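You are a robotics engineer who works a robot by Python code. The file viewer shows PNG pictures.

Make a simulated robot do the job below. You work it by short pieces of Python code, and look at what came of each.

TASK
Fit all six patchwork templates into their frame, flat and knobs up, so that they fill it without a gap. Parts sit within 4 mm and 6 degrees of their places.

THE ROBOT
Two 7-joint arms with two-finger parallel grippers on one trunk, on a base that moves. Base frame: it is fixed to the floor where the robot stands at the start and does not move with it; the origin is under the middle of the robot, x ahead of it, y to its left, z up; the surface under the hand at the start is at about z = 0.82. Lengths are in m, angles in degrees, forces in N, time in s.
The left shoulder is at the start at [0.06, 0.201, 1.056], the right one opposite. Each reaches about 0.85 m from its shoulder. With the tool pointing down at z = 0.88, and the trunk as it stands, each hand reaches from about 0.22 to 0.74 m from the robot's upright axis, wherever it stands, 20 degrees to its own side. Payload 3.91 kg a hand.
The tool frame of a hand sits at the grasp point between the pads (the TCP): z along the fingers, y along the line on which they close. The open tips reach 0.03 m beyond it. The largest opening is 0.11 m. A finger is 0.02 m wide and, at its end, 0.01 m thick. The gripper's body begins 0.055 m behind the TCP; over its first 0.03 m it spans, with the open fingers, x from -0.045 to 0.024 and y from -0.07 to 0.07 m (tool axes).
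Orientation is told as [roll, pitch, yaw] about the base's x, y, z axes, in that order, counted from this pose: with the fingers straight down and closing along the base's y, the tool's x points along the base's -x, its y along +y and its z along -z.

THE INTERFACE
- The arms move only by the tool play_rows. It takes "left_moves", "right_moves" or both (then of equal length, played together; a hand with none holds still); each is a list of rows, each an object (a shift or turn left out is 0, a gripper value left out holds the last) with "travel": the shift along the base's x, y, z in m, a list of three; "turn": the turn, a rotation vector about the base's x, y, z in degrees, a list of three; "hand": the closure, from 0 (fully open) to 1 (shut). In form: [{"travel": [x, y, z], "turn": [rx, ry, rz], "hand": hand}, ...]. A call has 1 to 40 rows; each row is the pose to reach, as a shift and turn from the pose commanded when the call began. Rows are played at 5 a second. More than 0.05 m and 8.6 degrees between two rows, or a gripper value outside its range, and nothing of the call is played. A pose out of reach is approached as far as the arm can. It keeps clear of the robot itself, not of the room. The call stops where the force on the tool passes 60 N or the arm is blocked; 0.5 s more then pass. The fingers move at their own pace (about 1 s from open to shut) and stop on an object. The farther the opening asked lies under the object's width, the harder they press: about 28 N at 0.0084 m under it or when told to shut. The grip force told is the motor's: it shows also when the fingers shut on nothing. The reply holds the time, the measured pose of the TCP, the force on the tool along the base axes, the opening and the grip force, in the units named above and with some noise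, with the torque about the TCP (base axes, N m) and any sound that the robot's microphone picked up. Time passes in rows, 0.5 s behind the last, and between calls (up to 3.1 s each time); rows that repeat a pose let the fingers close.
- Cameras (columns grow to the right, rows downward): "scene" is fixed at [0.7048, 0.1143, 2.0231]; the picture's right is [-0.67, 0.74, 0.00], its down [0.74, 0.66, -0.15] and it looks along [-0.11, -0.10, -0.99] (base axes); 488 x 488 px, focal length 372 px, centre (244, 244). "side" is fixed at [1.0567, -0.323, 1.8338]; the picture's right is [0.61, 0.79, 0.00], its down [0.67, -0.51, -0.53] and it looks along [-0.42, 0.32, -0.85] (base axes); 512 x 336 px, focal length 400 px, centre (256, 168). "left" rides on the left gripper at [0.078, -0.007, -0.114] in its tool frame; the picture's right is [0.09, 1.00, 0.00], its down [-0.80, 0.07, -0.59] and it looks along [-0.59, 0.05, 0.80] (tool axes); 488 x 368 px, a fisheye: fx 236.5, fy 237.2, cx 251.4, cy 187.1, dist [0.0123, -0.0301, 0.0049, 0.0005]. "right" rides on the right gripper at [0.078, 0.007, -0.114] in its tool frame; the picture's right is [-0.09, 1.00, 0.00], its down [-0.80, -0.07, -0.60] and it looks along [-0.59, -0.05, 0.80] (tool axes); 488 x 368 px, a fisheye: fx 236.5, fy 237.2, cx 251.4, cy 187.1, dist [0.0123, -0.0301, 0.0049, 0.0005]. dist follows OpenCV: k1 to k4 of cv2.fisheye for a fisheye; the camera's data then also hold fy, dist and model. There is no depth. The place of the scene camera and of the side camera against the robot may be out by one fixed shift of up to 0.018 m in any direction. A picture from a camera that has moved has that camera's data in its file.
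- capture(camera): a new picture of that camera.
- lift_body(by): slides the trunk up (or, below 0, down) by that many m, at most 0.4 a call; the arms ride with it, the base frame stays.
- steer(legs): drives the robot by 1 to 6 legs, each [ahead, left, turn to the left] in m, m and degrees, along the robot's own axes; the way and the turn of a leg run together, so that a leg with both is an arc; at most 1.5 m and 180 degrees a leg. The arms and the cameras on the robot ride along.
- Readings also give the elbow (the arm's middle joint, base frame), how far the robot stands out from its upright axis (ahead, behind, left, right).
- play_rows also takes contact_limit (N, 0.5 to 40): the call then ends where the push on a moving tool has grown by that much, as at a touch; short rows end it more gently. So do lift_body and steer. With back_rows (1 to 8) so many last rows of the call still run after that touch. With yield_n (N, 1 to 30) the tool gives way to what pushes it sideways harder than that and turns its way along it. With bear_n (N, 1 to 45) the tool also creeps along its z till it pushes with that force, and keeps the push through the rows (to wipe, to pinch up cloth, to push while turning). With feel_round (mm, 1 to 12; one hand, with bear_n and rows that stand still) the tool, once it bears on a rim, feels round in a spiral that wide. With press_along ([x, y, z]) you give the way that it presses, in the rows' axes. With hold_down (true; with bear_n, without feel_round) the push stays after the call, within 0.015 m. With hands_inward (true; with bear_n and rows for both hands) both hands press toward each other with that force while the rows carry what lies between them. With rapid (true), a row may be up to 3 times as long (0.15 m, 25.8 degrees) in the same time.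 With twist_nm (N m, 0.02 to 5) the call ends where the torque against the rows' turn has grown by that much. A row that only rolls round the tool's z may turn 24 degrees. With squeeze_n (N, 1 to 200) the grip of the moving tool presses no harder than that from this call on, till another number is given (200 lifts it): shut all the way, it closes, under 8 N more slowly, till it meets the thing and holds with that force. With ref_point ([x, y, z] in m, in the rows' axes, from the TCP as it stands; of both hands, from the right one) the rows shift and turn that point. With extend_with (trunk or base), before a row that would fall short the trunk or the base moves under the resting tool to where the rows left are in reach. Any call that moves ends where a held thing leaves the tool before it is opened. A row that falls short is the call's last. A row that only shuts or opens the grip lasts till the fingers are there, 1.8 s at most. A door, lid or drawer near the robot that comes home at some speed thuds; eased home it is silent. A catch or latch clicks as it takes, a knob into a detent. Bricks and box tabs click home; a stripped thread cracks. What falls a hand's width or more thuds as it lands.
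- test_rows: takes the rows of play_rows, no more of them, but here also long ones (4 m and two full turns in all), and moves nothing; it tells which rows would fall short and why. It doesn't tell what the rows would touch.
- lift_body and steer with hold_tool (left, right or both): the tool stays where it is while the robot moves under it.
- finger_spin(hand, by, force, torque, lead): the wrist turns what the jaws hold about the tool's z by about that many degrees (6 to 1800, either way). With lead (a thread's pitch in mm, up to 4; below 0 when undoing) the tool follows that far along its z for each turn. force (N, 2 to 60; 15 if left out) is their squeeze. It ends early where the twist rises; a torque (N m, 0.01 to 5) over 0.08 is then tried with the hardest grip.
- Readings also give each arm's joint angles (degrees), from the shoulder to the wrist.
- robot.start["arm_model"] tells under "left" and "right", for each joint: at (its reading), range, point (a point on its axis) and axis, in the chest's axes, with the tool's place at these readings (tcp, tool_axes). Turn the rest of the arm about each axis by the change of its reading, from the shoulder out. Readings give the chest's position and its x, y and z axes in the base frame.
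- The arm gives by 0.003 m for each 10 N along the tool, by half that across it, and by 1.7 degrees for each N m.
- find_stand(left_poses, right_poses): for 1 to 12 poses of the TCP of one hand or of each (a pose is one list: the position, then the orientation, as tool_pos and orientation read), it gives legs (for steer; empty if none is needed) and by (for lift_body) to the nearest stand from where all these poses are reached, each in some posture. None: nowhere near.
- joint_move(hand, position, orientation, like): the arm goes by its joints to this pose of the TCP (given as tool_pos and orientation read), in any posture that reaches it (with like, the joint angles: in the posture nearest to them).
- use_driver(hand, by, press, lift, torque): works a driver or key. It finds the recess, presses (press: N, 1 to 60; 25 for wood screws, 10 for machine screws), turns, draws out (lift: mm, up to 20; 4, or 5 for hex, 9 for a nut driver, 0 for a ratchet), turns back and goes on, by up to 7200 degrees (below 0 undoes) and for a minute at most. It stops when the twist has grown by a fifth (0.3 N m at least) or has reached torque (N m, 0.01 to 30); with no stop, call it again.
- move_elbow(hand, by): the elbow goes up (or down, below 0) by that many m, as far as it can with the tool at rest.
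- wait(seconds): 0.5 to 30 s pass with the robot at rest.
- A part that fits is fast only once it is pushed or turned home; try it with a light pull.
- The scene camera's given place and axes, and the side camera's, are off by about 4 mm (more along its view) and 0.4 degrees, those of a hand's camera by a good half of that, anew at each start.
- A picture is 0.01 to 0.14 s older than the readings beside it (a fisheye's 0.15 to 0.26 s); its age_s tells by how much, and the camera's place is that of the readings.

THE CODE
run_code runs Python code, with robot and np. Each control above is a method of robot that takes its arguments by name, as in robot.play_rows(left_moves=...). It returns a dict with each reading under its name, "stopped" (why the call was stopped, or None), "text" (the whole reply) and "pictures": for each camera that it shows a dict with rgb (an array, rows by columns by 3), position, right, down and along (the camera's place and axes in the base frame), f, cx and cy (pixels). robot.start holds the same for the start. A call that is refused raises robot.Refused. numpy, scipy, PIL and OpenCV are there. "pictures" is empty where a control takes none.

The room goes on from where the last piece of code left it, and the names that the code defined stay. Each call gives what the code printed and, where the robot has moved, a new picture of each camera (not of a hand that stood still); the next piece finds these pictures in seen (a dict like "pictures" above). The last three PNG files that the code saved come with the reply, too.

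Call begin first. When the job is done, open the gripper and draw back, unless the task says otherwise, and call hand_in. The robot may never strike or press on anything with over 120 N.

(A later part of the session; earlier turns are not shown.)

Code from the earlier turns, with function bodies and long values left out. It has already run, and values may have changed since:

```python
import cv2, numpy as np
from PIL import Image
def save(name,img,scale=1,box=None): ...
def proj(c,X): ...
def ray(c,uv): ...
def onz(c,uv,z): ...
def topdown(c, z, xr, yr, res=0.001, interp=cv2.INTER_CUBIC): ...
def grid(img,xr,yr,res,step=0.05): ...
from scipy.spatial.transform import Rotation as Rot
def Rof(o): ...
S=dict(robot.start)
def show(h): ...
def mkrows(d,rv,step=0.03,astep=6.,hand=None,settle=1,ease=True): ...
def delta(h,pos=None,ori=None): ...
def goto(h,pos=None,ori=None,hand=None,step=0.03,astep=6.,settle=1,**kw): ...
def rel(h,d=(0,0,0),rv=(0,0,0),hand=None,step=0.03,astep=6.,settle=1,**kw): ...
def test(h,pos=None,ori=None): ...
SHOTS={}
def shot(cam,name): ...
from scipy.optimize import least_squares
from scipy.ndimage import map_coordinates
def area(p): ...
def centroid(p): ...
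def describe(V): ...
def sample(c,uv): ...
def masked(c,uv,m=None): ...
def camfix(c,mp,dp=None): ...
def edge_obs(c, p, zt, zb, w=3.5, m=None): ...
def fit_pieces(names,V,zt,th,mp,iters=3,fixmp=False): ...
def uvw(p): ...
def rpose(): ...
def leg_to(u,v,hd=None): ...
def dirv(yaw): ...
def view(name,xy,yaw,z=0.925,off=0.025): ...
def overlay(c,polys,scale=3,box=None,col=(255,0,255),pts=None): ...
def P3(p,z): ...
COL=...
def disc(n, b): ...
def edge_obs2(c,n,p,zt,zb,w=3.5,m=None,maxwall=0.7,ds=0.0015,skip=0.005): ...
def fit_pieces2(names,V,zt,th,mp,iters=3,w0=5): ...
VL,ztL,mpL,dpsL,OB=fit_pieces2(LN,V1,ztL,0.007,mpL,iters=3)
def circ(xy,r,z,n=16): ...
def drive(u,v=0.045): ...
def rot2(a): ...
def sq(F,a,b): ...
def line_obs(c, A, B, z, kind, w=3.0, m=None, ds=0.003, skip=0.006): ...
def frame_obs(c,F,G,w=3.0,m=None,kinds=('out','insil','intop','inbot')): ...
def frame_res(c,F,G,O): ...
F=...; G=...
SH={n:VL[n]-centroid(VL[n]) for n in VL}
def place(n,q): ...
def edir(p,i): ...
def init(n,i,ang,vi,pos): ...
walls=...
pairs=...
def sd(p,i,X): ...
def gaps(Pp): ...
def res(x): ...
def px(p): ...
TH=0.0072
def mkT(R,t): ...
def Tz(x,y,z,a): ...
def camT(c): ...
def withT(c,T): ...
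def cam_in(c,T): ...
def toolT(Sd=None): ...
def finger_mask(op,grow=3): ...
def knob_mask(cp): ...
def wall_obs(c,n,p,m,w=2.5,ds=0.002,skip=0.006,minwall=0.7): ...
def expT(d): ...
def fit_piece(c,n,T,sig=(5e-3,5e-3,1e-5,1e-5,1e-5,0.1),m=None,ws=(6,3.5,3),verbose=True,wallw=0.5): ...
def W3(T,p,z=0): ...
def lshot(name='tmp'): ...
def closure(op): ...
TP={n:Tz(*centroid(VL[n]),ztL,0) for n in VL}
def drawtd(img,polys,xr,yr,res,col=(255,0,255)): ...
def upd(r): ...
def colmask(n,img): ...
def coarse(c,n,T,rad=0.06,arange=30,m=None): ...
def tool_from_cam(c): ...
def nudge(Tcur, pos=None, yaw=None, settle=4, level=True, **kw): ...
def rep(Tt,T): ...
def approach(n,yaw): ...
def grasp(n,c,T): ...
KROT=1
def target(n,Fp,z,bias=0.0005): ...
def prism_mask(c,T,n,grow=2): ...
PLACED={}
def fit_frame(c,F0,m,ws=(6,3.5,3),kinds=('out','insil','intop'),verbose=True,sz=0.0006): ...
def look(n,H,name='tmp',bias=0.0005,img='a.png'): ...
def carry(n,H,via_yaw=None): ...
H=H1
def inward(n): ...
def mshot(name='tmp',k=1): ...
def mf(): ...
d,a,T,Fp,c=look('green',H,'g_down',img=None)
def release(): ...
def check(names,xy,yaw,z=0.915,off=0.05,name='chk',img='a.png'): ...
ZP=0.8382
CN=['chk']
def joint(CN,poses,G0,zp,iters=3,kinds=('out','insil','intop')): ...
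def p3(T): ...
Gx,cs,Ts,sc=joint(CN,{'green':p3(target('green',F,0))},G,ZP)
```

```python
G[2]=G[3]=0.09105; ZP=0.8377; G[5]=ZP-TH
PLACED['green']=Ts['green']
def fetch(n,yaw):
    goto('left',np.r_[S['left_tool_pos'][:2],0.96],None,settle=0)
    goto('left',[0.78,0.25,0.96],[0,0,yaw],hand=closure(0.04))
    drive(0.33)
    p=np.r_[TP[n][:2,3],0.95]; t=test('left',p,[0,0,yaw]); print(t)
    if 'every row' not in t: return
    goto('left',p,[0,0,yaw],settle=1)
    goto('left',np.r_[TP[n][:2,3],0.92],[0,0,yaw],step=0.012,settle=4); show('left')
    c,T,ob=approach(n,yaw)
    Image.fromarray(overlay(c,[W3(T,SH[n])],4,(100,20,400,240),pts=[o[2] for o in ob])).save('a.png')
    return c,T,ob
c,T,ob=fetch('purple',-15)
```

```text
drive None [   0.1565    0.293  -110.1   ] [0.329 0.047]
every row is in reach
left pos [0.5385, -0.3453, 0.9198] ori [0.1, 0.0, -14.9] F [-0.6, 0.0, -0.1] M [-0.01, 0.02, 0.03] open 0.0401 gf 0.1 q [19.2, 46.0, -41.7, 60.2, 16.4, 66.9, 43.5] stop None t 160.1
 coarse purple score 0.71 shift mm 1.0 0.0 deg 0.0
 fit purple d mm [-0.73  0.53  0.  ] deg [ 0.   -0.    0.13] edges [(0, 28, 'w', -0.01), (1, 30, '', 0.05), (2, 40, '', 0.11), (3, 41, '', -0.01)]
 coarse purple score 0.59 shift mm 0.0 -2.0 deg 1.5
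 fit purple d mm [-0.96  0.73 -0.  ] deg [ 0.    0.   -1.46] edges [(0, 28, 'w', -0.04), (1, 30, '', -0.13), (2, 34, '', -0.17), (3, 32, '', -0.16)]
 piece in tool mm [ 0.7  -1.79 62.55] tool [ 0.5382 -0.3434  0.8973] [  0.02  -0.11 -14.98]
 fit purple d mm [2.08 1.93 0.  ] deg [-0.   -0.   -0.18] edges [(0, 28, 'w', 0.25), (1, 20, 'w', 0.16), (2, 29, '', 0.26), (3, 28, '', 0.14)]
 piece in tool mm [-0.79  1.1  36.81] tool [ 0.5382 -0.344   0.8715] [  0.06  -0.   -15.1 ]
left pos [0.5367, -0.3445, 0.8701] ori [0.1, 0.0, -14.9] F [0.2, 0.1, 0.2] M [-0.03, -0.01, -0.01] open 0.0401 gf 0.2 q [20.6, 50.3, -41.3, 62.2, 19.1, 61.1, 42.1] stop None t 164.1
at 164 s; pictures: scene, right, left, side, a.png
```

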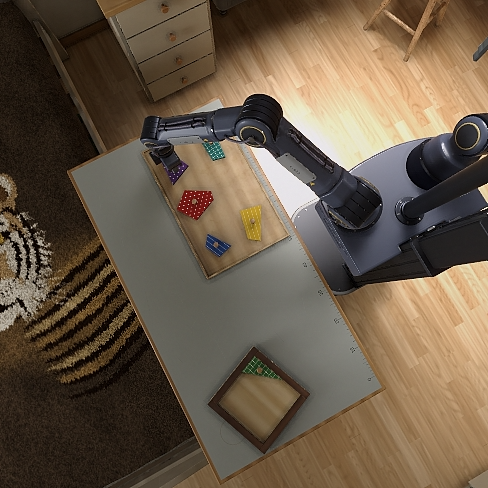

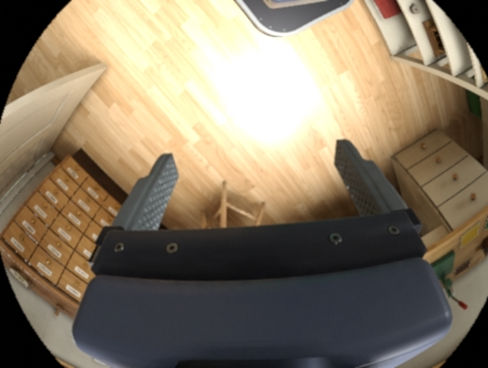

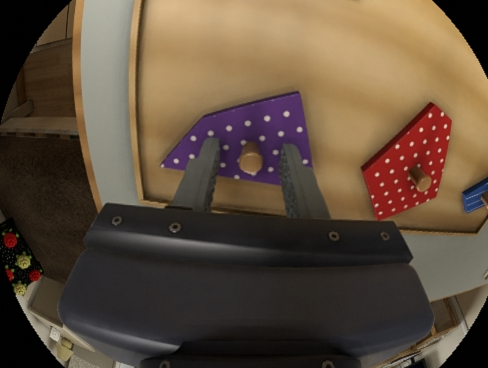

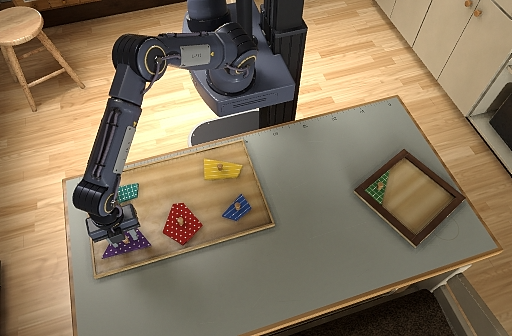

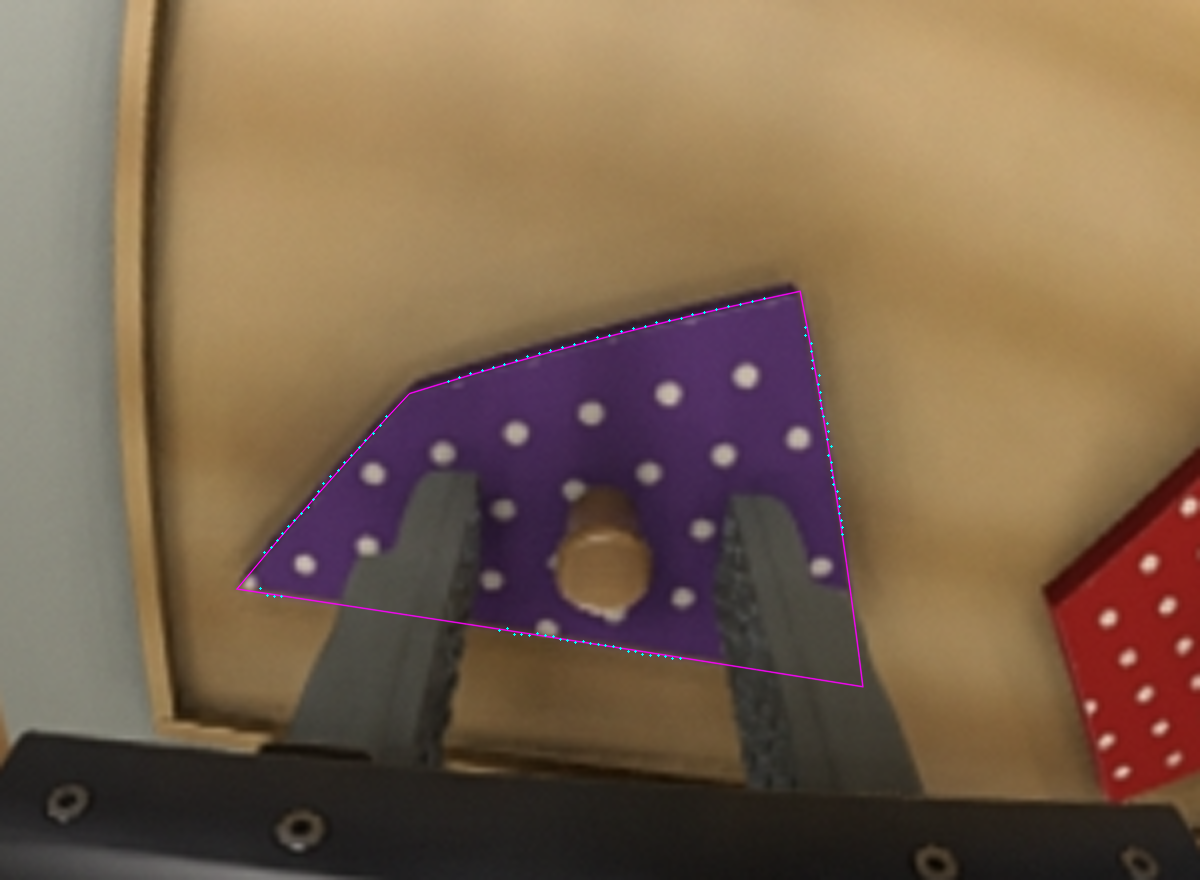

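```python
SG=(5e-3,5e-3,1e-3,1e-5,1e-5,0.1)
def grasp(n,c,T):
    T,_=fit_piece(c,n,T,sig=SG,ws=(3.5,3)); Tt=tool_from_cam(c)
    nudge(Tt,np.r_[T[:2,3],T[2,3]+0.034],None,settle=2,contact_limit=4)
    r=upd(robot.play_rows(left_moves=[{'hand':1.0}]*4,squeeze_n=20)); show('left')
    c1=lshot(n+'_grip'); T1,ob1=fit_piece(c1,n,TP[n],sig=SG); rep(tool_from_cam(c1),T1)
    H=np.linalg.inv(camT(c1))@T1
    rel('left',(0,0,0.012),step=0.004,settle=0); rel('left',(0,0,0.05),step=0.015,settle=4); show('left')
    c2=lshot(n+'_lift'); T2,ob2=fit_piece(c2,n,camT(c2)@H,sig=(2e-3,2e-3,1e-3,0.03,0.03,0.05)); rep(tool_from_cam(c2),T2)
    print(' tilt',Rot.from_matrix(T2[:3,:3]).as_euler('xyz',degrees=True).round(2))
    Image.fromarray(np.vstack([overlay(c1,[W3(T1,SH[n])],4,(110,60,400,215),pts=[o[2] for o in ob1]),overlay(c2,[W3(camT(c2)@H,SH[n])],4,(110,60,400,215),pts=[o[2] for o in ob2])])).save('a.png')
    return H,np.linalg.inv(camT(c2))@T2
H1,H2=grasp('purple',c,T)
```

```text
fit purple d mm [-0.25 -0.02  0.57] deg [ 0.   -0.    0.01] edges [(0, 28, 'w', 0.13), (1, 20, 'w', -0.04), (2, 29, '', 0.03), (3, 29, '', 0.04)]
left pos [0.538, -0.3436, 0.8687] ori [-0.1, 0.1, -15.1] F [-0.5, 0.7, 0.7] M [0.0, 0.03, 0.0] open 0.0145 gf 16.7 q [21.0, 50.3, -41.0, 62.4, 19.3, 60.7, 41.7] stop None t 167.7
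 fit purple d mm [-1.05  0.59 -0.38] deg [ 0.  -0.   0.1] edges [(0, 28, 'w', 0.01), (1, 20, 'w', -0.1), (2, 22, '', -0.07), (3, 49, '', -0.09)]
 piece in tool mm [ 0.04  0.47 33.66] tool [ 0.5383 -0.3429  0.868 ] [ -0.07   0.15 -15.09]
left pos [0.5376, -0.3427, 0.9311] ori [0.0, 0.2, -15.0] F [0.7, 0.0, -0.2] M [0.01, 0.0, -0.03] open 0.0145 gf 16.3 q [18.4, 45.1, -42.7, 60.5, 16.7, 67.9, 43.2] stop None t 171.0
 fit purple d mm [-0.49  0.53  0.3 ] deg [ 0.1  -0.76 -0.37] edges [(0, 28, 'w', 0.09), (1, 7, 'w', 0.06), (2, 17, '', 0.11), (3, 40, '', 0.05)]
 piece in tool mm [ 0.66  0.85 33.36] tool [ 0.5385 -0.3428  0.9309] [ -0.07   0.15 -15.04]
 tilt [ 0.1  -0.77 -0.23]
at 171 s; pictures: scene, left, side, a.png
```

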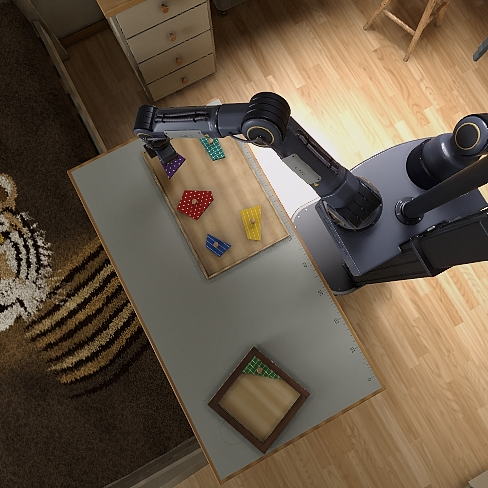

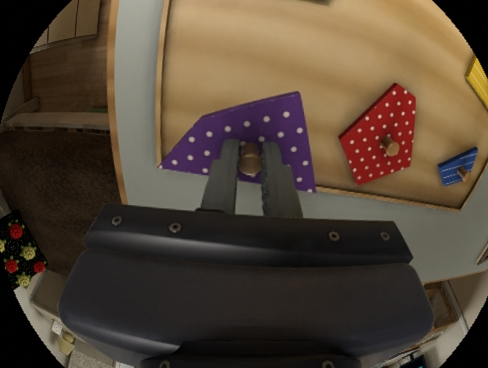

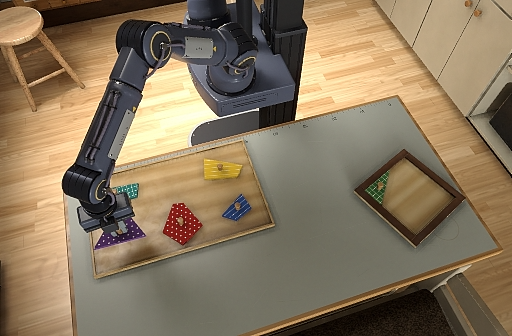

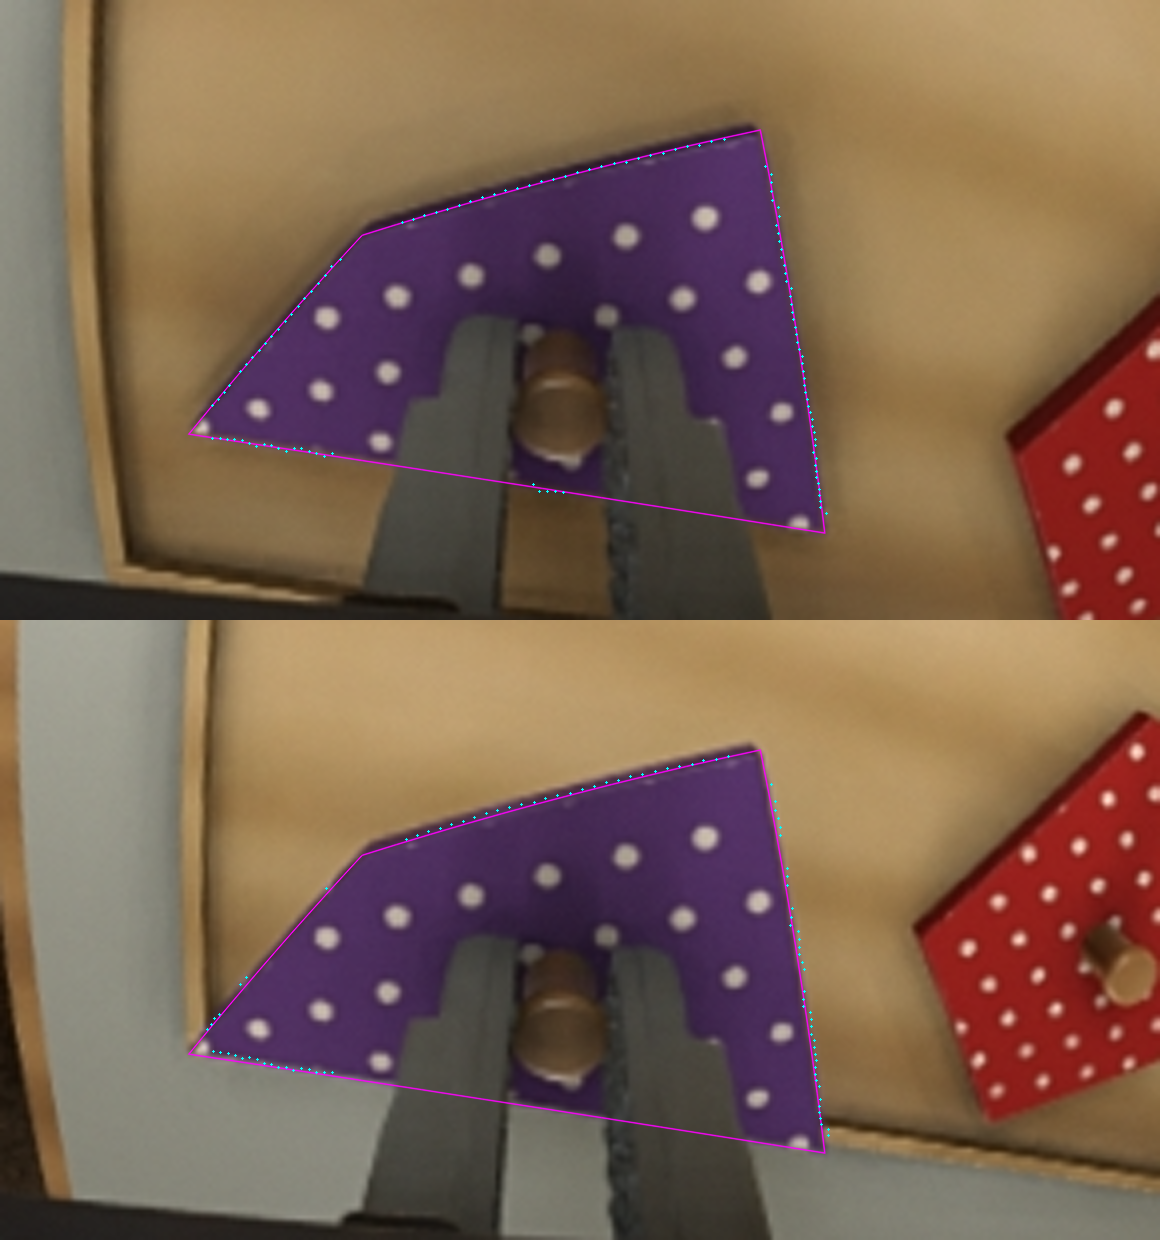

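```python
def robust(nobs):
    def rho(z):
        o=np.stack([2*(np.sqrt(1+z)-1),(1+z)**-.5,-.5*(1+z)**-1.5]); o[0,nobs:]=z[nobs:]; o[1,nobs:]=1; o[2,nobs:]=0; return o
    return rho
def localize(c,m,ws=(6,3.5,3),verbose=True):
    x=np.zeros(6); z6=np.zeros(6)
    for w in ws:
        cc=camfix(c,z6,x); m1=m.copy()
        for k,Tk in PLACED.items(): m1|=knob_mask(cam_in(cc,Tk))
        m2=m1.copy()
        for k,Tk in PLACED.items(): m2|=prism_mask(cc,Tk,k,0)
        O=frame_obs(cc,F,G,w,m1,('out',))+frame_obs(cc,F,G,w,m2,('insil','intop')); OP=[]
        for k,Tk in PLACED.items():
            ob=edge_obs2(cam_in(cc,Tk),k,SH[k],0,-TH,w=min(w,4),m=m1)
            if len(ob)>5: OP.append((k,np.array([o[0] for o in ob]),np.array([o[2] for o in ob])))
        def r0(x):
            cc=camfix(c,z6,x); R=frame_res(cc,F,G,O)
            for k,ei,uv in OP:
                cp=cam_in(cc,PLACED[k]); p=SH[k]; A=p[ei]; e=np.roll(p,-1,0)[ei]-A; e/=np.linalg.norm(e,axis=1)[:,None]
                X=onz(cp,uv,0); R.append(((X[:,0]-A[:,0])*e[:,1]-(X[:,1]-A[:,1])*e[:,0])/(np.linalg.norm(X-cp['position'],axis=1)/236))
            return R
        wt=np.concatenate([np.full(len(o[2]),1 if o[0]=='out' else 0.6) for o in O]+[np.full(len(o[1]),0.6) for o in OP])
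        x=least_squares(lambda x:np.r_[np.concatenate(r0(x))*wt/0.3,3*x/[0.003,0.003,0.001,0.0012,0.0012,0.01]],x,loss=robust(len(wt)),x_scale=1e-3).x
    R=r0(x)
    if verbose: print(' cam corr mm',(x[:3]*1000).round(2),'deg',np.degrees(x[3:]).round(2),[(o[0],o[1],len(r),round(float(np.median(r)),2)) for o,r in zip(O,R)],[(o[0],np.bincount(o[1]).tolist(),round(float(np.median(r)),2)) for o,r in zip(OP,R[len(O):])])
    return camfix(c,z6,x),[u for o in O for u in o[2]]+[u for o in OP for u in o[2]]
def slip(n,c,H):
    g=camfix(SHOTS[n+'_grip'],mpL); T=camT(g)@H; m=np.zeros((368,488),np.uint8)
    cv2.fillPoly(m,[np.round(proj(g,W3(T,SH[n]))).astype(np.int32)],1); m=cv2.erode(m,np.ones((7,7),np.uint8))*(1-(finger_mask(0.0146,2)|knob_mask(cam_in(g,T))))
    def hp(im):
        a=np.log(im[...,2 if n=='yellow' else 0 if n in('green','teal','blue') else 1].astype(np.float32)+15); return cv2.GaussianBlur(a,(0,0),0.8)-cv2.GaussianBlur(a,(0,0),2.5)
    a,b=hp(g['rgb']),hp(c['rgb']); ys,xs=np.nonzero(m); u0=proj(g,T[:3,3]); va=a[ys,xs]
    def r(x):
        X=xs+x[0]-x[2]*(ys-u0[1])/50; Y=ys+x[1]+x[2]*(xs-u0[0])/50
        return np.r_[map_coordinates(b,[Y,X],order=3,prefilter=True)*x[3]-va,0.02*x[:3]]
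    x=least_squares(r,[0,0,0,1.],diff_step=None).x
    print(' slip px',x[:2].round(2),'deg',round(np.degrees(x[2]/50),2),'corr',round(float(1-np.sum(r(x)**2)/np.sum(va**2)),2))
def wpoly(n,T): return W3(T,SH[n])[:,:2]
def clear(n,T):
    Pp={k:wpoly(k,Tk) for k,Tk in PLACED.items()}; Pp[n]=wpoly(n,T); W=sq(F,G[2],G[3]); out=[]
    for a,i,k in walls:
        if a==n: out.append(('wall%d'%((k+KROT)%4),(-sd(W,(k+KROT)%4,Pp[n][[i,(i+1)%len(Pp[n])]])*1000).round(1).tolist()))
    for a,i,b,k in pairs:
        if n in(a,b) and a in Pp and b in Pp: out.append((b if a==n else a,(sd(Pp[b],k,Pp[a][[i,(i+1)%len(Pp[a])]])*1000).round(1).tolist()))
    return out
GOAL={}
def look(n,H,name='tmp',img='a.png',down=False):
    c=lshot(name); T=camT(c)@H
    c,pts=localize(c,finger_mask(S['left_opening'])|prism_mask(c,T,n)); T=camT(c)@H
    slip(n,c,H)
    if down:   # slide along the line of sight to the known height
        v=T[:3,3]-c['position']; print(' top over ZP mm',round((T[2,3]-ZP)*1000,2)); T[:3,3]+=v*(ZP-T[2,3])/v[2]
    Tg=GOAL.get(n,target(n,F,ZP)); a=Rot.from_matrix(Tg[:3,:3]@T[:3,:3].T).as_rotvec(degrees=True); d=Tg[:3,3]-T[:3,3]
    print(' to go mm',(d*1000).round(2),'deg',a.round(2),'bottom over rim mm',round((T[2,3]-TH-G[4])*1000,1),'gaps',clear(n,T))
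    if img:
        polys=[W3(T,SH[n]),P3(sq(F,G[0],G[1]),G[4]),P3(sq(F,G[2],G[3]),G[4])]+[W3(Tk,SH[k]) for k,Tk in PLACED.items()]
        cb=dict(c); cb['rgb']=np.clip(255*(c['rgb']/255.)**0.7,0,255).astype(np.uint8)
        Image.fromarray(np.vstack([overlay(cb,polys,3,(10,0,480,230),pts=pts),overlay(cb,[],6,(135,75,370,200))])).save(img)
    return d,a,T,c
H=H1; n='purple'
print(clear(n,target(n,F,ZP)))
carry(n,H)
d,a,T,c=look(n,H)
```

```text
[('wall2', [0.8, 0.5]), ('wall3', [0.5, 0.8]), ('green', [1.1, 1.3])]
target tool [0.8339 0.4019 0.9029] [ -0.07   0.15 -17.77]
drive None [   0.2505    0.5718 -109.8   ] [0.623 0.041]
every row is in reach
left pos [0.835, 0.402, 0.9046] ori [0.2, 0.5, -18.0] F [0.4, -0.3, -1.1] M [0.0, 0.03, 0.0] open 0.0145 gf 16.5 q [67.1, 22.5, -49.0, 99.0, 31.2, 50.6, -36.0] stop None t 181.8
 cam corr mm [-1.53 -1.49  0.01] deg [-0.01  0.    0.1 ] [('out', 0, 21, -0.11), ('out', 2, 51, -0.01)] [('green', [34, 29], 0.13)]
 slip px [ 0.02 -0.  ] deg -0.05 corr 0.99
 to go mm [ -0.07  -0.57 -31.69] deg [-0.25 -0.36  0.17] bottom over rim mm 25.2 gaps [('wall2', [0.4, -0.1]), ('wall3', [0.7, 0.8]), ('green', [1.5, 1.4])]
at 182 s; pictures: scene, right, left, side, a.png
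```

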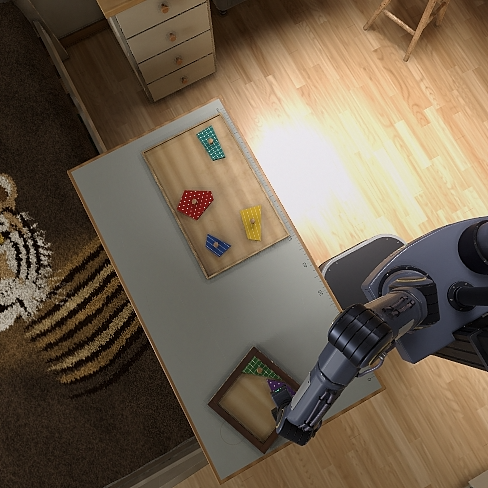

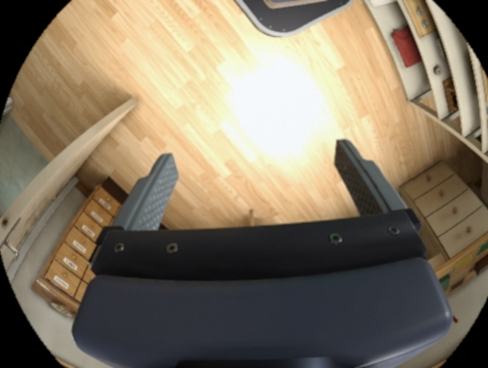

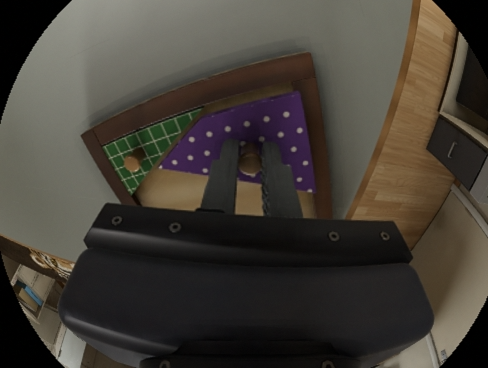

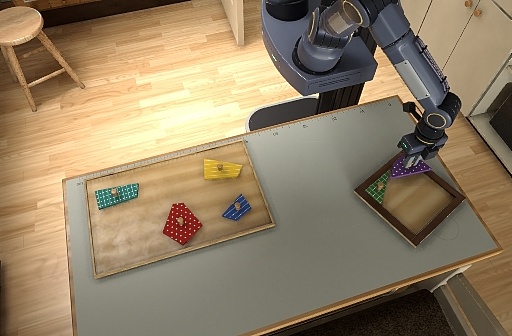

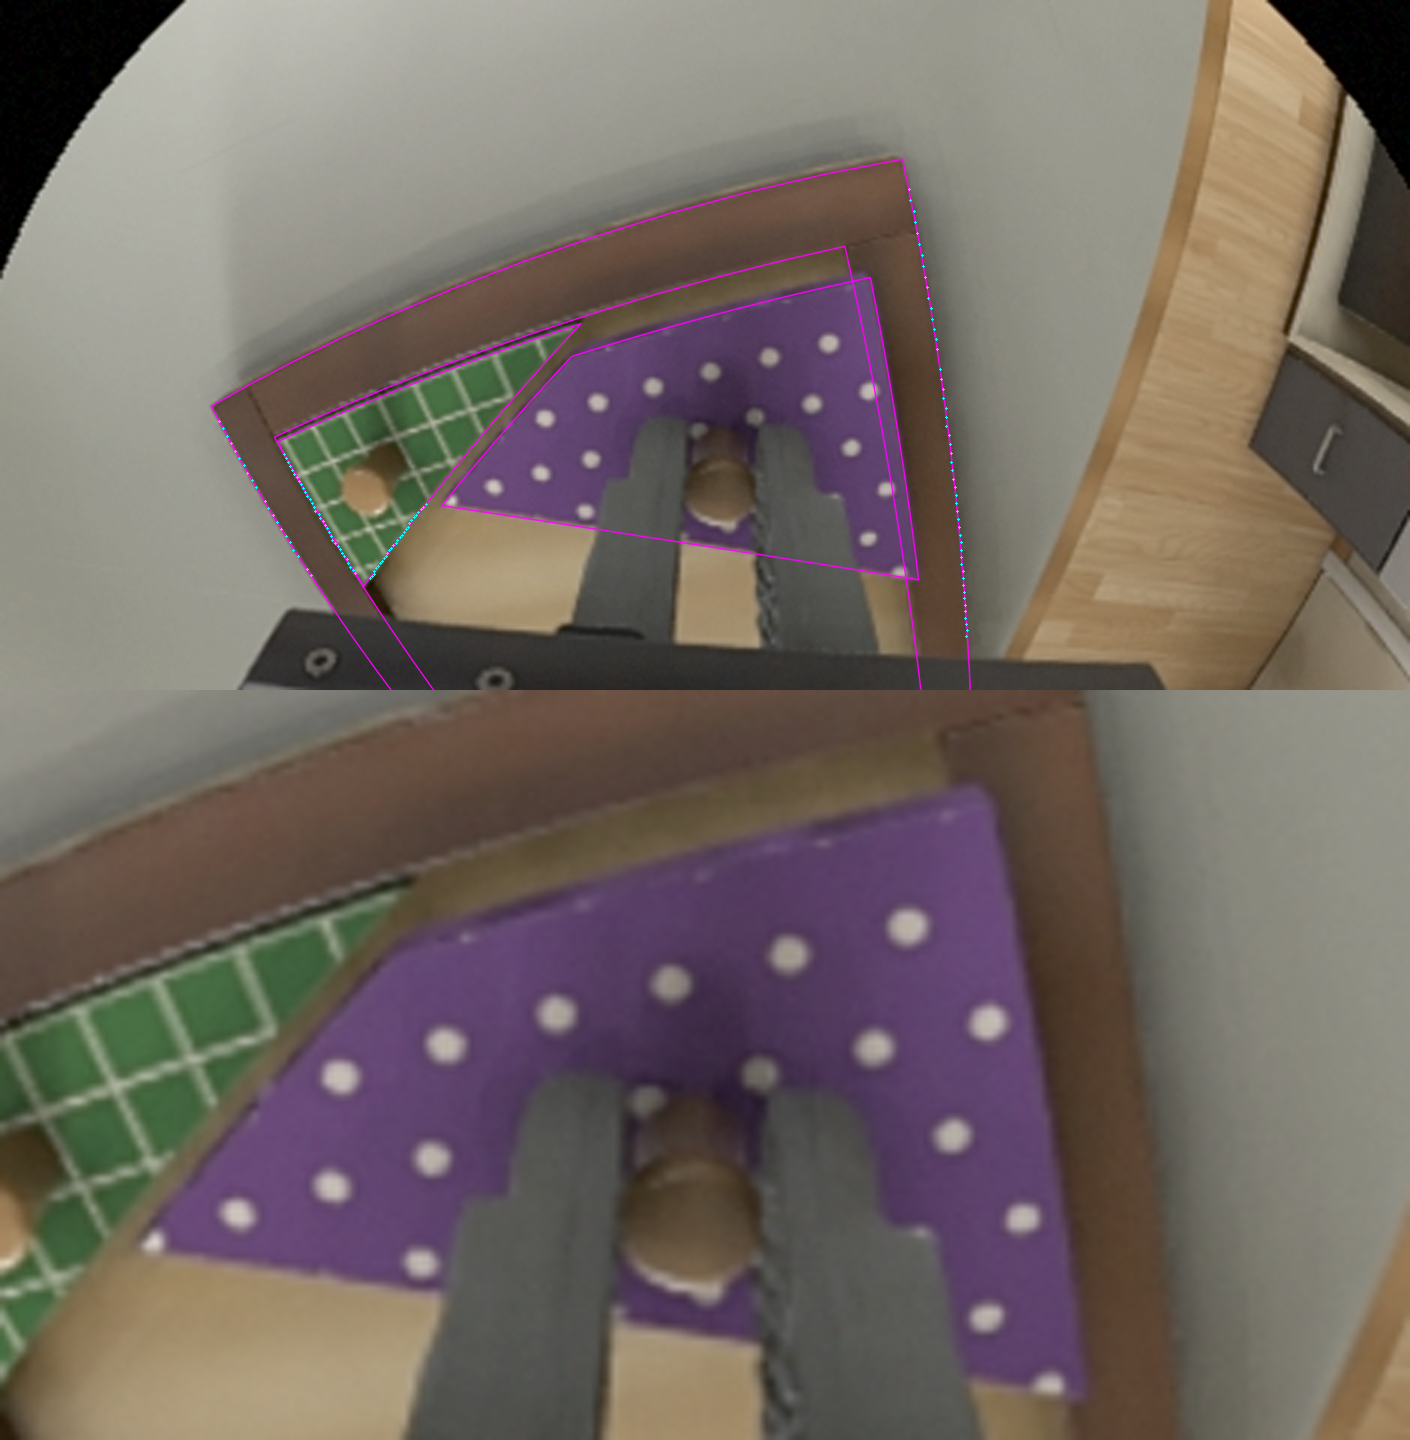

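```python
def enter(n,H,d,a,T,off,depth=0.0035):
    dd=d.copy(); dd[:2]+=off; dd[2]=-(T[2,3]-TH-G[4]-0.003)
    rel('left',dd,a,step=0.005,settle=3,contact_limit=3)
    d,a,T,c=look(n,H,n+'_rim',img=None)
    dd=d.copy(); dd[:2]+=off; dd[2]=0
    rel('left',dd,a,settle=2)
    r=rel('left',(0,0,-(T[2,3]-TH-G[4]+depth)),step=0.0015,settle=3,contact_limit=2.5); print(mf())
    return look(n,H,n+'_in')
d,a,T,c=enter(n,H,d,a,T,np.array([0.003,-0.0015]))
```

```text
cam corr mm [-0.95 -0.52 -0.35] deg [0.   0.   0.13] [('out', 0, 17, -0.04), ('out', 2, 47, -0.01)] [('green', [29, 32], 0.1)]
 slip px [ 0.01 -0.  ] deg -0.05 corr 0.99
 to go mm [-3.82  1.54 -9.01] deg [ 0.04 -0.06  0.18] bottom over rim mm 2.5 gaps [('wall2', [2.7, 2.2]), ('wall3', [4.4, 4.4]), ('green', [3.5, 3.5])]
[0.05, -0.17, -0.08]
 cam corr mm [-1.11  0.05 -2.39] deg [ 0.02  0.01 -0.02] [('out', 0, 14, -0.02), ('out', 2, 44, 0.04)] [('green', [24, 30], 0.12)]
 slip px [0.01 0.  ] deg -0.07 corr 0.98
 to go mm [-2.12  1.83 -3.01] deg [ 0.15 -0.13 -0.29] bottom over rim mm -3.5 gaps [('wall2', [2.5, 2.6]), ('wall3', [2.3, 2.9]), ('green', [2.0, 2.4])]
at 187 s; pictures: scene, left, side, a.png
```

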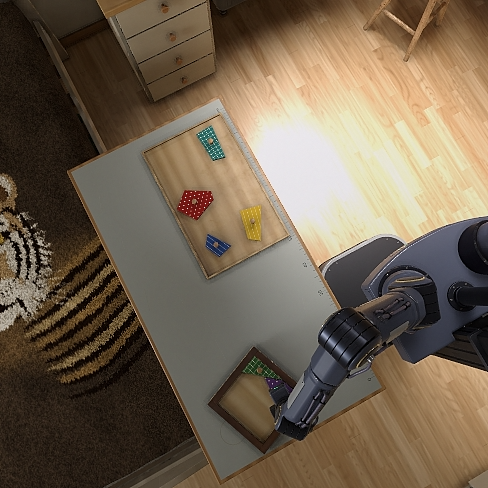

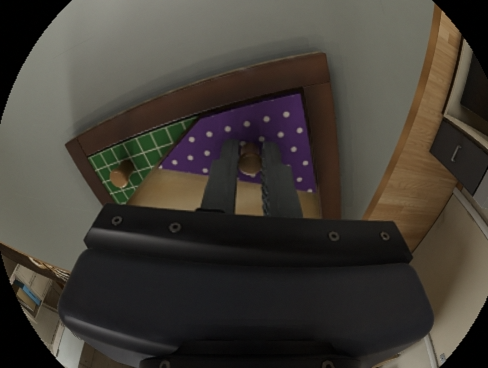

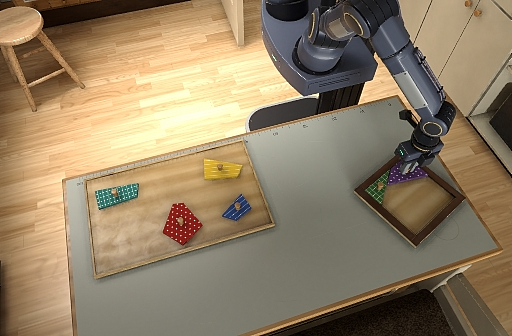

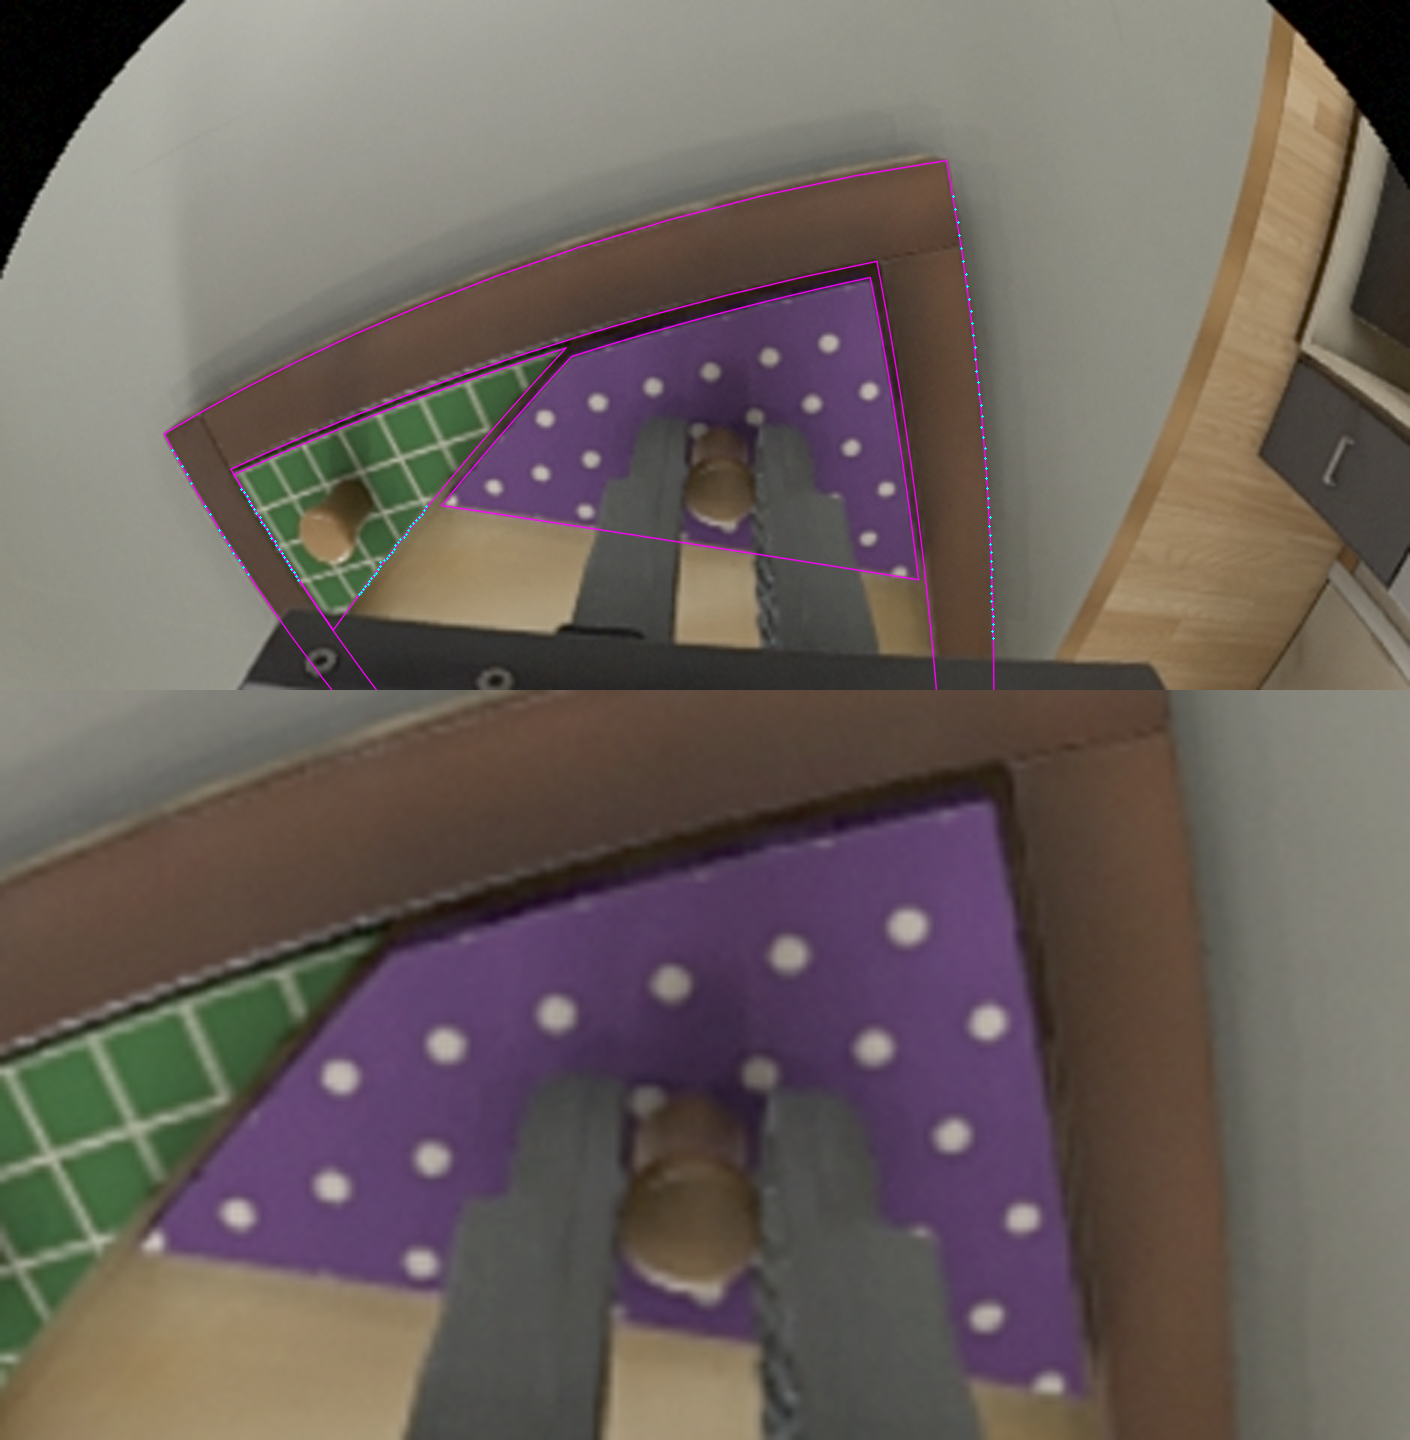

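```python
def seat(n,H,d,a):
    rel('left',(d[0],d[1],0),a,step=0.001,settle=4,contact_limit=2.5); print(mf())
    d,a,T,c=look(n,H,n+'_in',img=None)
    r=rel('left',(d[0]*0.7,d[1]*0.7,-0.008),step=0.001,settle=0,contact_limit=2.5)
    upd(robot.wait(seconds=0.6)); print(mf())
    return look(n,H,n+'_down',down=True)
d,a,T,c=seat(n,H,d,a)
```

```text
[0.04, 0.39, -0.5]
 cam corr mm [-0.18 -0.76 -1.24] deg [0.01 0.01 0.05] [('out', 0, 11, 0.01), ('out', 2, 41, 0.01)] [('green', [22, 27], 0.07)]
 slip px [0.01 0.  ] deg -0.07 corr 0.98
 to go mm [-0.47 -0.03 -2.9 ] deg [ 0.02 -0.23  0.14] bottom over rim mm -3.6 gaps [('wall2', [0.9, 0.5]), ('wall3', [1.1, 1.2]), ('green', [1.5, 1.5])]
STOPPED stopped in row 6 (left hand): the force on the tool changed by as much as was asked; the commanded pose now lies on the row's line, as far along as the tool got
[0.0, -0.12, -0.37]
 cam corr mm [-0.5   0.05 -0.77] deg [0.01 0.   0.03] [('out', 0, 8, -0.08), ('out', 2, 38, -0.0)] [('green', [19, 27], 0.06)]
 slip px [0.01 0.01] deg -0.08 corr 0.98
 top over ZP mm -0.08
 to go mm [-0.31 -0.36  0.  ] deg [ 0.17 -0.07  0.15] bottom over rim mm -6.5 gaps [('wall2', [0.6, 0.1]), ('wall3', [0.9, 1.1]), ('green', [1.6, 1.6])]
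at 191 s; pictures: scene, left, side, a.png
```

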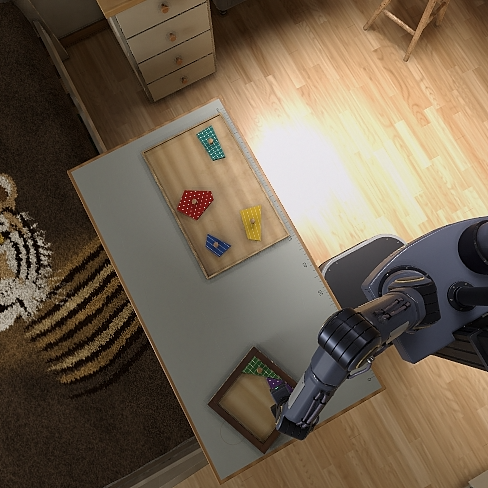

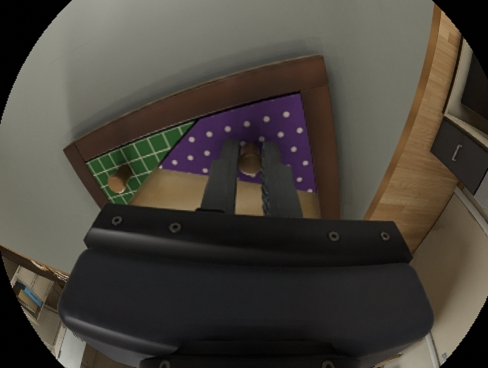

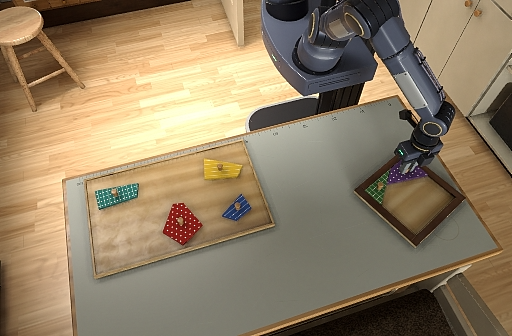

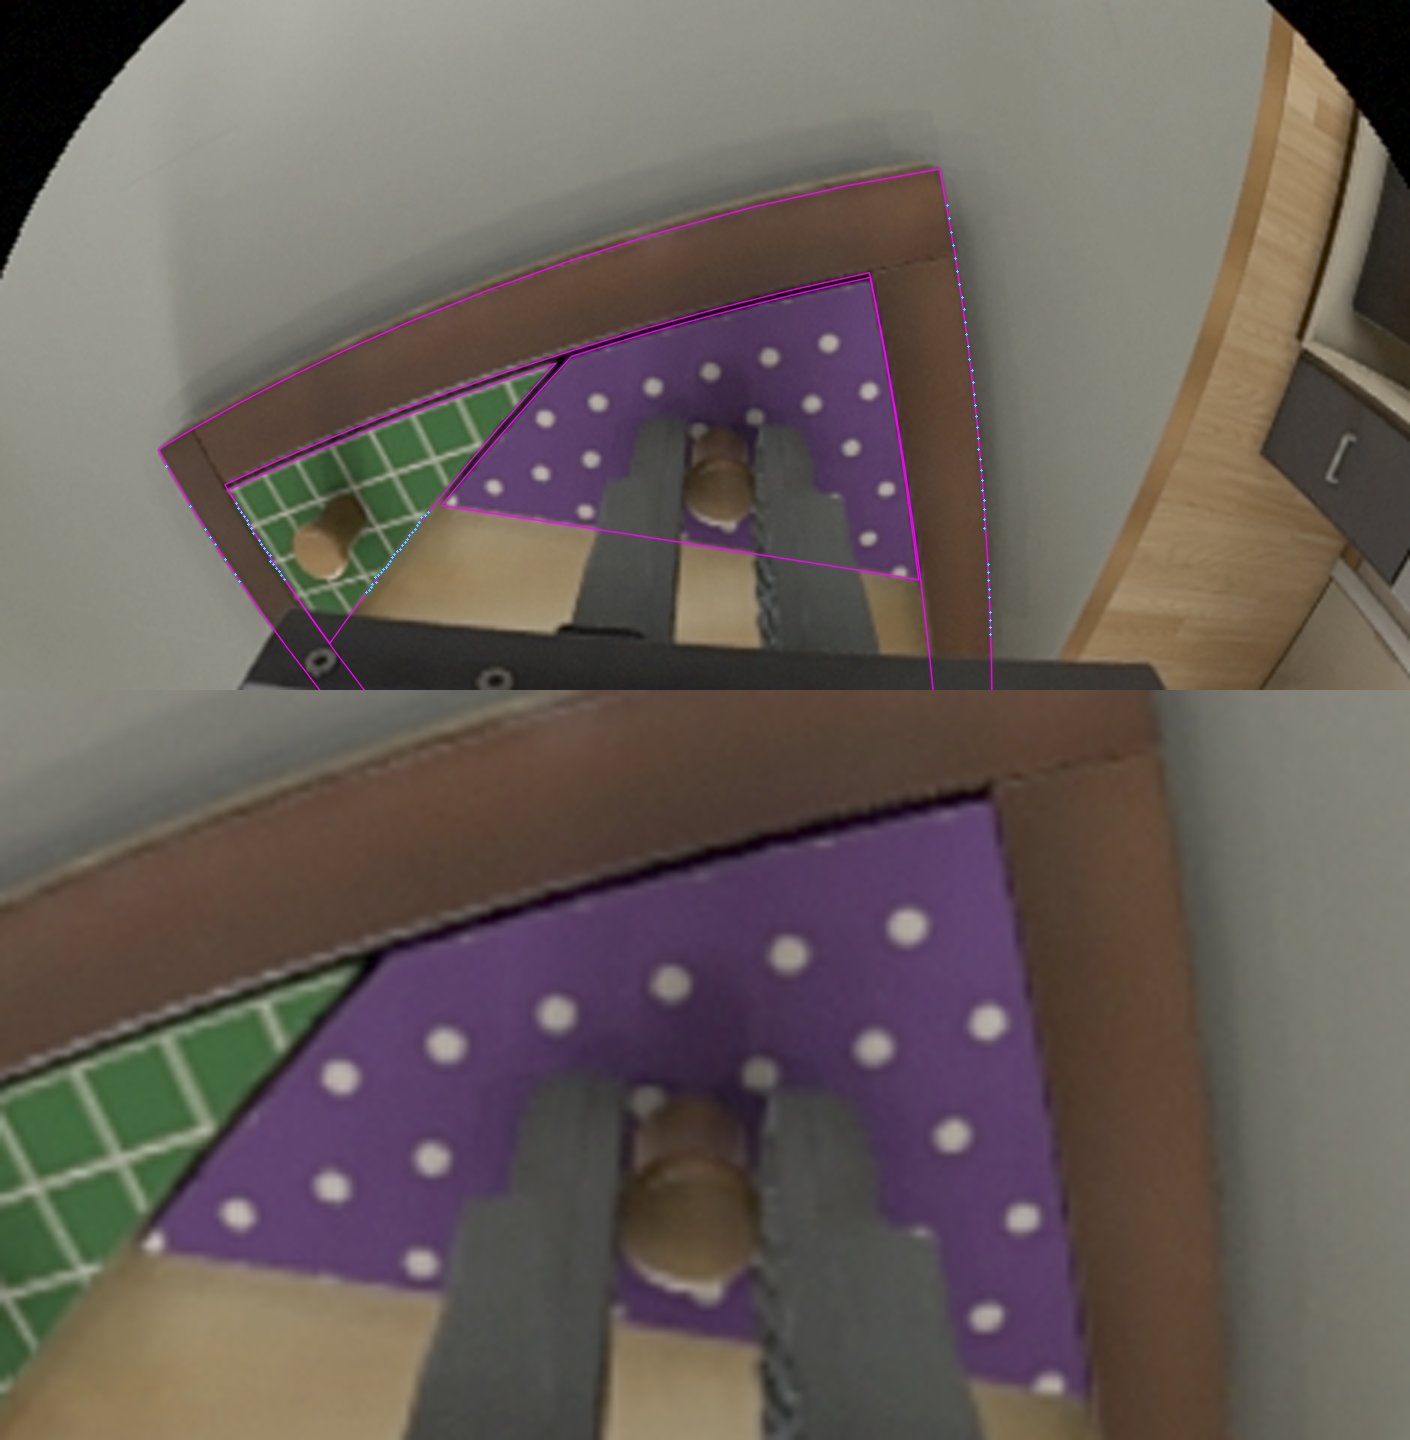

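```python
def survey(views,iters=3,img='a.png',take=True,free=False):
    CN=[]
    for i,(p,yaw) in enumerate(views):
        nm='sv%d'%i; CN.append(nm)
        if take: goto('left',p,[0,0,yaw],settle=4,hand=0.0); shot('left',nm)
    keys=list(PLACED); k0=3*len(keys); x=np.r_[np.concatenate([p3(PLACED[k]) for k in keys]),np.zeros(6*len(CN))]
    for j,nm in enumerate(CN):
        c=camfix(SHOTS[nm],mpL); c2,_=localize(c,finger_mask(0.11),verbose=False)
        x[k0+6*j:k0+6*j+6]=np.r_[c2['position']-c['position'],Rot.from_matrix(camT(c2)[:3,:3]@camT(c)[:3,:3].T).as_rotvec()]
    x0=x.copy()
    def parts(x):
        return [camfix(SHOTS[n],mpL,x[k0+6*j:k0+6+6*j]) for j,n in enumerate(CN)],{k:Tz(x[3*i],x[3*i+1],ZP,x[3*i+2]) for i,k in enumerate(keys)}
    for it in range(iters):
        cs,Ts=parts(x); OF=[]; OP=[]
        for j,c in enumerate(cs):
            m=finger_mask(0.11)
            for k in keys: m|=knob_mask(cam_in(c,Ts[k]))
            m2=m.copy()
            for k in keys: m2|=prism_mask(c,Ts[k],k,0)
            OF.append(frame_obs(c,F,G,3,m,('out',))+frame_obs(c,F,G,3,m2,('insil','intop')))
            for k in keys:
                ob=edge_obs3(cam_in(c,Ts[k]),k,m,w=3.5 if it==0 else 3)
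                if ob: OP.append((j,k,np.array([o[0] for o in ob]),np.array([o[2] for o in ob])))
        def r0(x):
            cs,Ts=parts(x); R=[]
            for j,c in enumerate(cs): R+=frame_res(c,F,G,OF[j])
            for j,k,ei,uv in OP:
                cp=cam_in(cs[j],Ts[k]); p=SH[k]; A=p[ei]; e=np.roll(p,-1,0)[ei]-A; e/=np.linalg.norm(e,axis=1)[:,None]
                X=onz(cp,uv,0); R.append(((X[:,0]-A[:,0])*e[:,1]-(X[:,1]-A[:,1])*e[:,0])/(np.linalg.norm(X-cp['position'],axis=1)/236))
            return np.concatenate(R)
        nobs=len(r0(x))
        x=least_squares(lambda x:np.r_[r0(x)/0.3,3*(x[k0:].reshape(-1,6)/np.r_[0.002,0.002,0.0012,0.0015,0.0015,0.005]).ravel(),(x-x0)[:k0]/np.tile([0.001,0.001,0.02],len(keys))],x,loss=robust(nobs),x_scale=1e-3,max_nfev=20).x
    cs,Ts=parts(x); PLACED.update(Ts); print('n',nobs,'med',np.median(abs(r0(x))).round(3))
    for k in keys:
        Tg=target(k,F,ZP); cnt=np.bincount(np.concatenate([o[2] for o in OP if o[1]==k]+[np.zeros(0,int)]),minlength=len(SH[k]))
        print(k,'off mm',((Ts[k][:2,3]-Tg[:2,3])*1000).round(2),'deg',Rot.from_matrix(Ts[k][:3,:3]@Tg[:3,:3].T).as_rotvec(degrees=True)[2].round(2),cnt.tolist(),clear(k,Ts[k]))
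    xr=(F[0]-0.12,F[0]+0.12); yr=(F[1]-0.12,F[1]+0.12); td=topdown(cs[0],ZP-0.0003,xr,yr,0.0003)
    td=np.clip(255*(td/255.)**0.7,0,255).astype(np.uint8)
    Image.fromarray(np.hstack([td,drawtd(td,[sq(F,G[0],G[1]),sq(F,G[2],G[3])]+[wpoly(k,Ts[k]) for k in keys],xr,yr,0.0003)])).save(img)
    return cs
def edge_obs3(c,n,m,w=3.0,ds=0.0015,skip=0.005):
    # top edges of a seated piece: where its own colour ends, against floor, rail, gap or a neighbour
    p=SH[n]; out=[]; im=c['rgb'].astype(np.float32); t=np.arange(-w,w+.01,0.25)
    for i in range(len(p)):
        A,B=p[i],p[(i+1)%len(p)]; L=np.linalg.norm(B-A); e=(B-A)/L; nn=np.array([e[1],-e[0]])
        s=np.arange(skip,L-skip,ds); X=P3(A+s[:,None]*e,0)
        u0=proj(c,X); tg=proj(c,X+np.r_[e*1e-3,0])-u0; tg/=np.linalg.norm(tg,axis=1)[:,None]
        nv=np.c_[tg[:,1],-tg[:,0]]; nv*=np.sign(((proj(c,X+np.r_[nn*1e-3,0])-u0)*nv).sum(1))[:,None]
        wall=((proj(c,X+[0,0,-TH])-u0)*nv).sum(1); uv=u0[:,None]+t[None,:,None]*nv[:,None]
        bad=masked(c,uv,m).any(1)|(wall>0.7)
        col=np.stack([map_coordinates(im[...,k],[uv[...,1],uv[...,0]],order=1,mode='nearest') for k in range(3)],-1)
        for k in np.where(~bad)[0]:
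            a=col[k,:3].mean(0); b=col[k,-3:].mean(0); ref=np.array(COL[n],float)
            if a@ref/np.linalg.norm(a)/np.linalg.norm(ref)<0.99: continue
            wv=a-b*(a@b)/(b@b)
            if np.linalg.norm(wv)<12: continue
            D=col[k]@wv/(a@wv)
            if D[:8].min()<0.75 or D.max()>1.25: continue
            cr=np.where((D[:-1]>=0.5)&(D[1:]<0.5))[0]
            if len(cr)!=1: continue
            j=cr[0]; out.append((i,False,u0[k]+nv[k]*(t[j]+0.25*(D[j]-0.5)/(D[j]-D[j+1]))))
    return out
release(); PLACED[n]=Tz(T[0,3],T[1,3],ZP,p3(T)[2])
cs=survey([((0.905,0.37,0.935),0),((0.87,0.37,0.93),-70)])
```

```text
left pos [0.8358, 0.4014, 0.8726] ori [0.3, 0.0, -18.0] F [-0.2, -0.5, -0.1] M [0.01, 0.0, 0.01] open 0.0346 gf 0.1 q [69.9, 26.3, -45.9, 100.0, 35.5, 46.4, -39.0] stop None t 193.2
n 818 med 0.126
green off mm [0.84 0.66] deg 0.15 [10, 47, 69] [('wall3', [1.6, 2.1]), ('wall0', [1.5, 1.7]), ('purple', [1.2, 0.9])]
purple off mm [ 1.   -0.68] deg -0.38 [78, 57, 139, 91] [('wall2', [1.8, 1.1]), ('wall3', [1.7, 1.6]), ('green', [1.2, 0.9])]
at 201 s; pictures: scene, left, side, a.png
```

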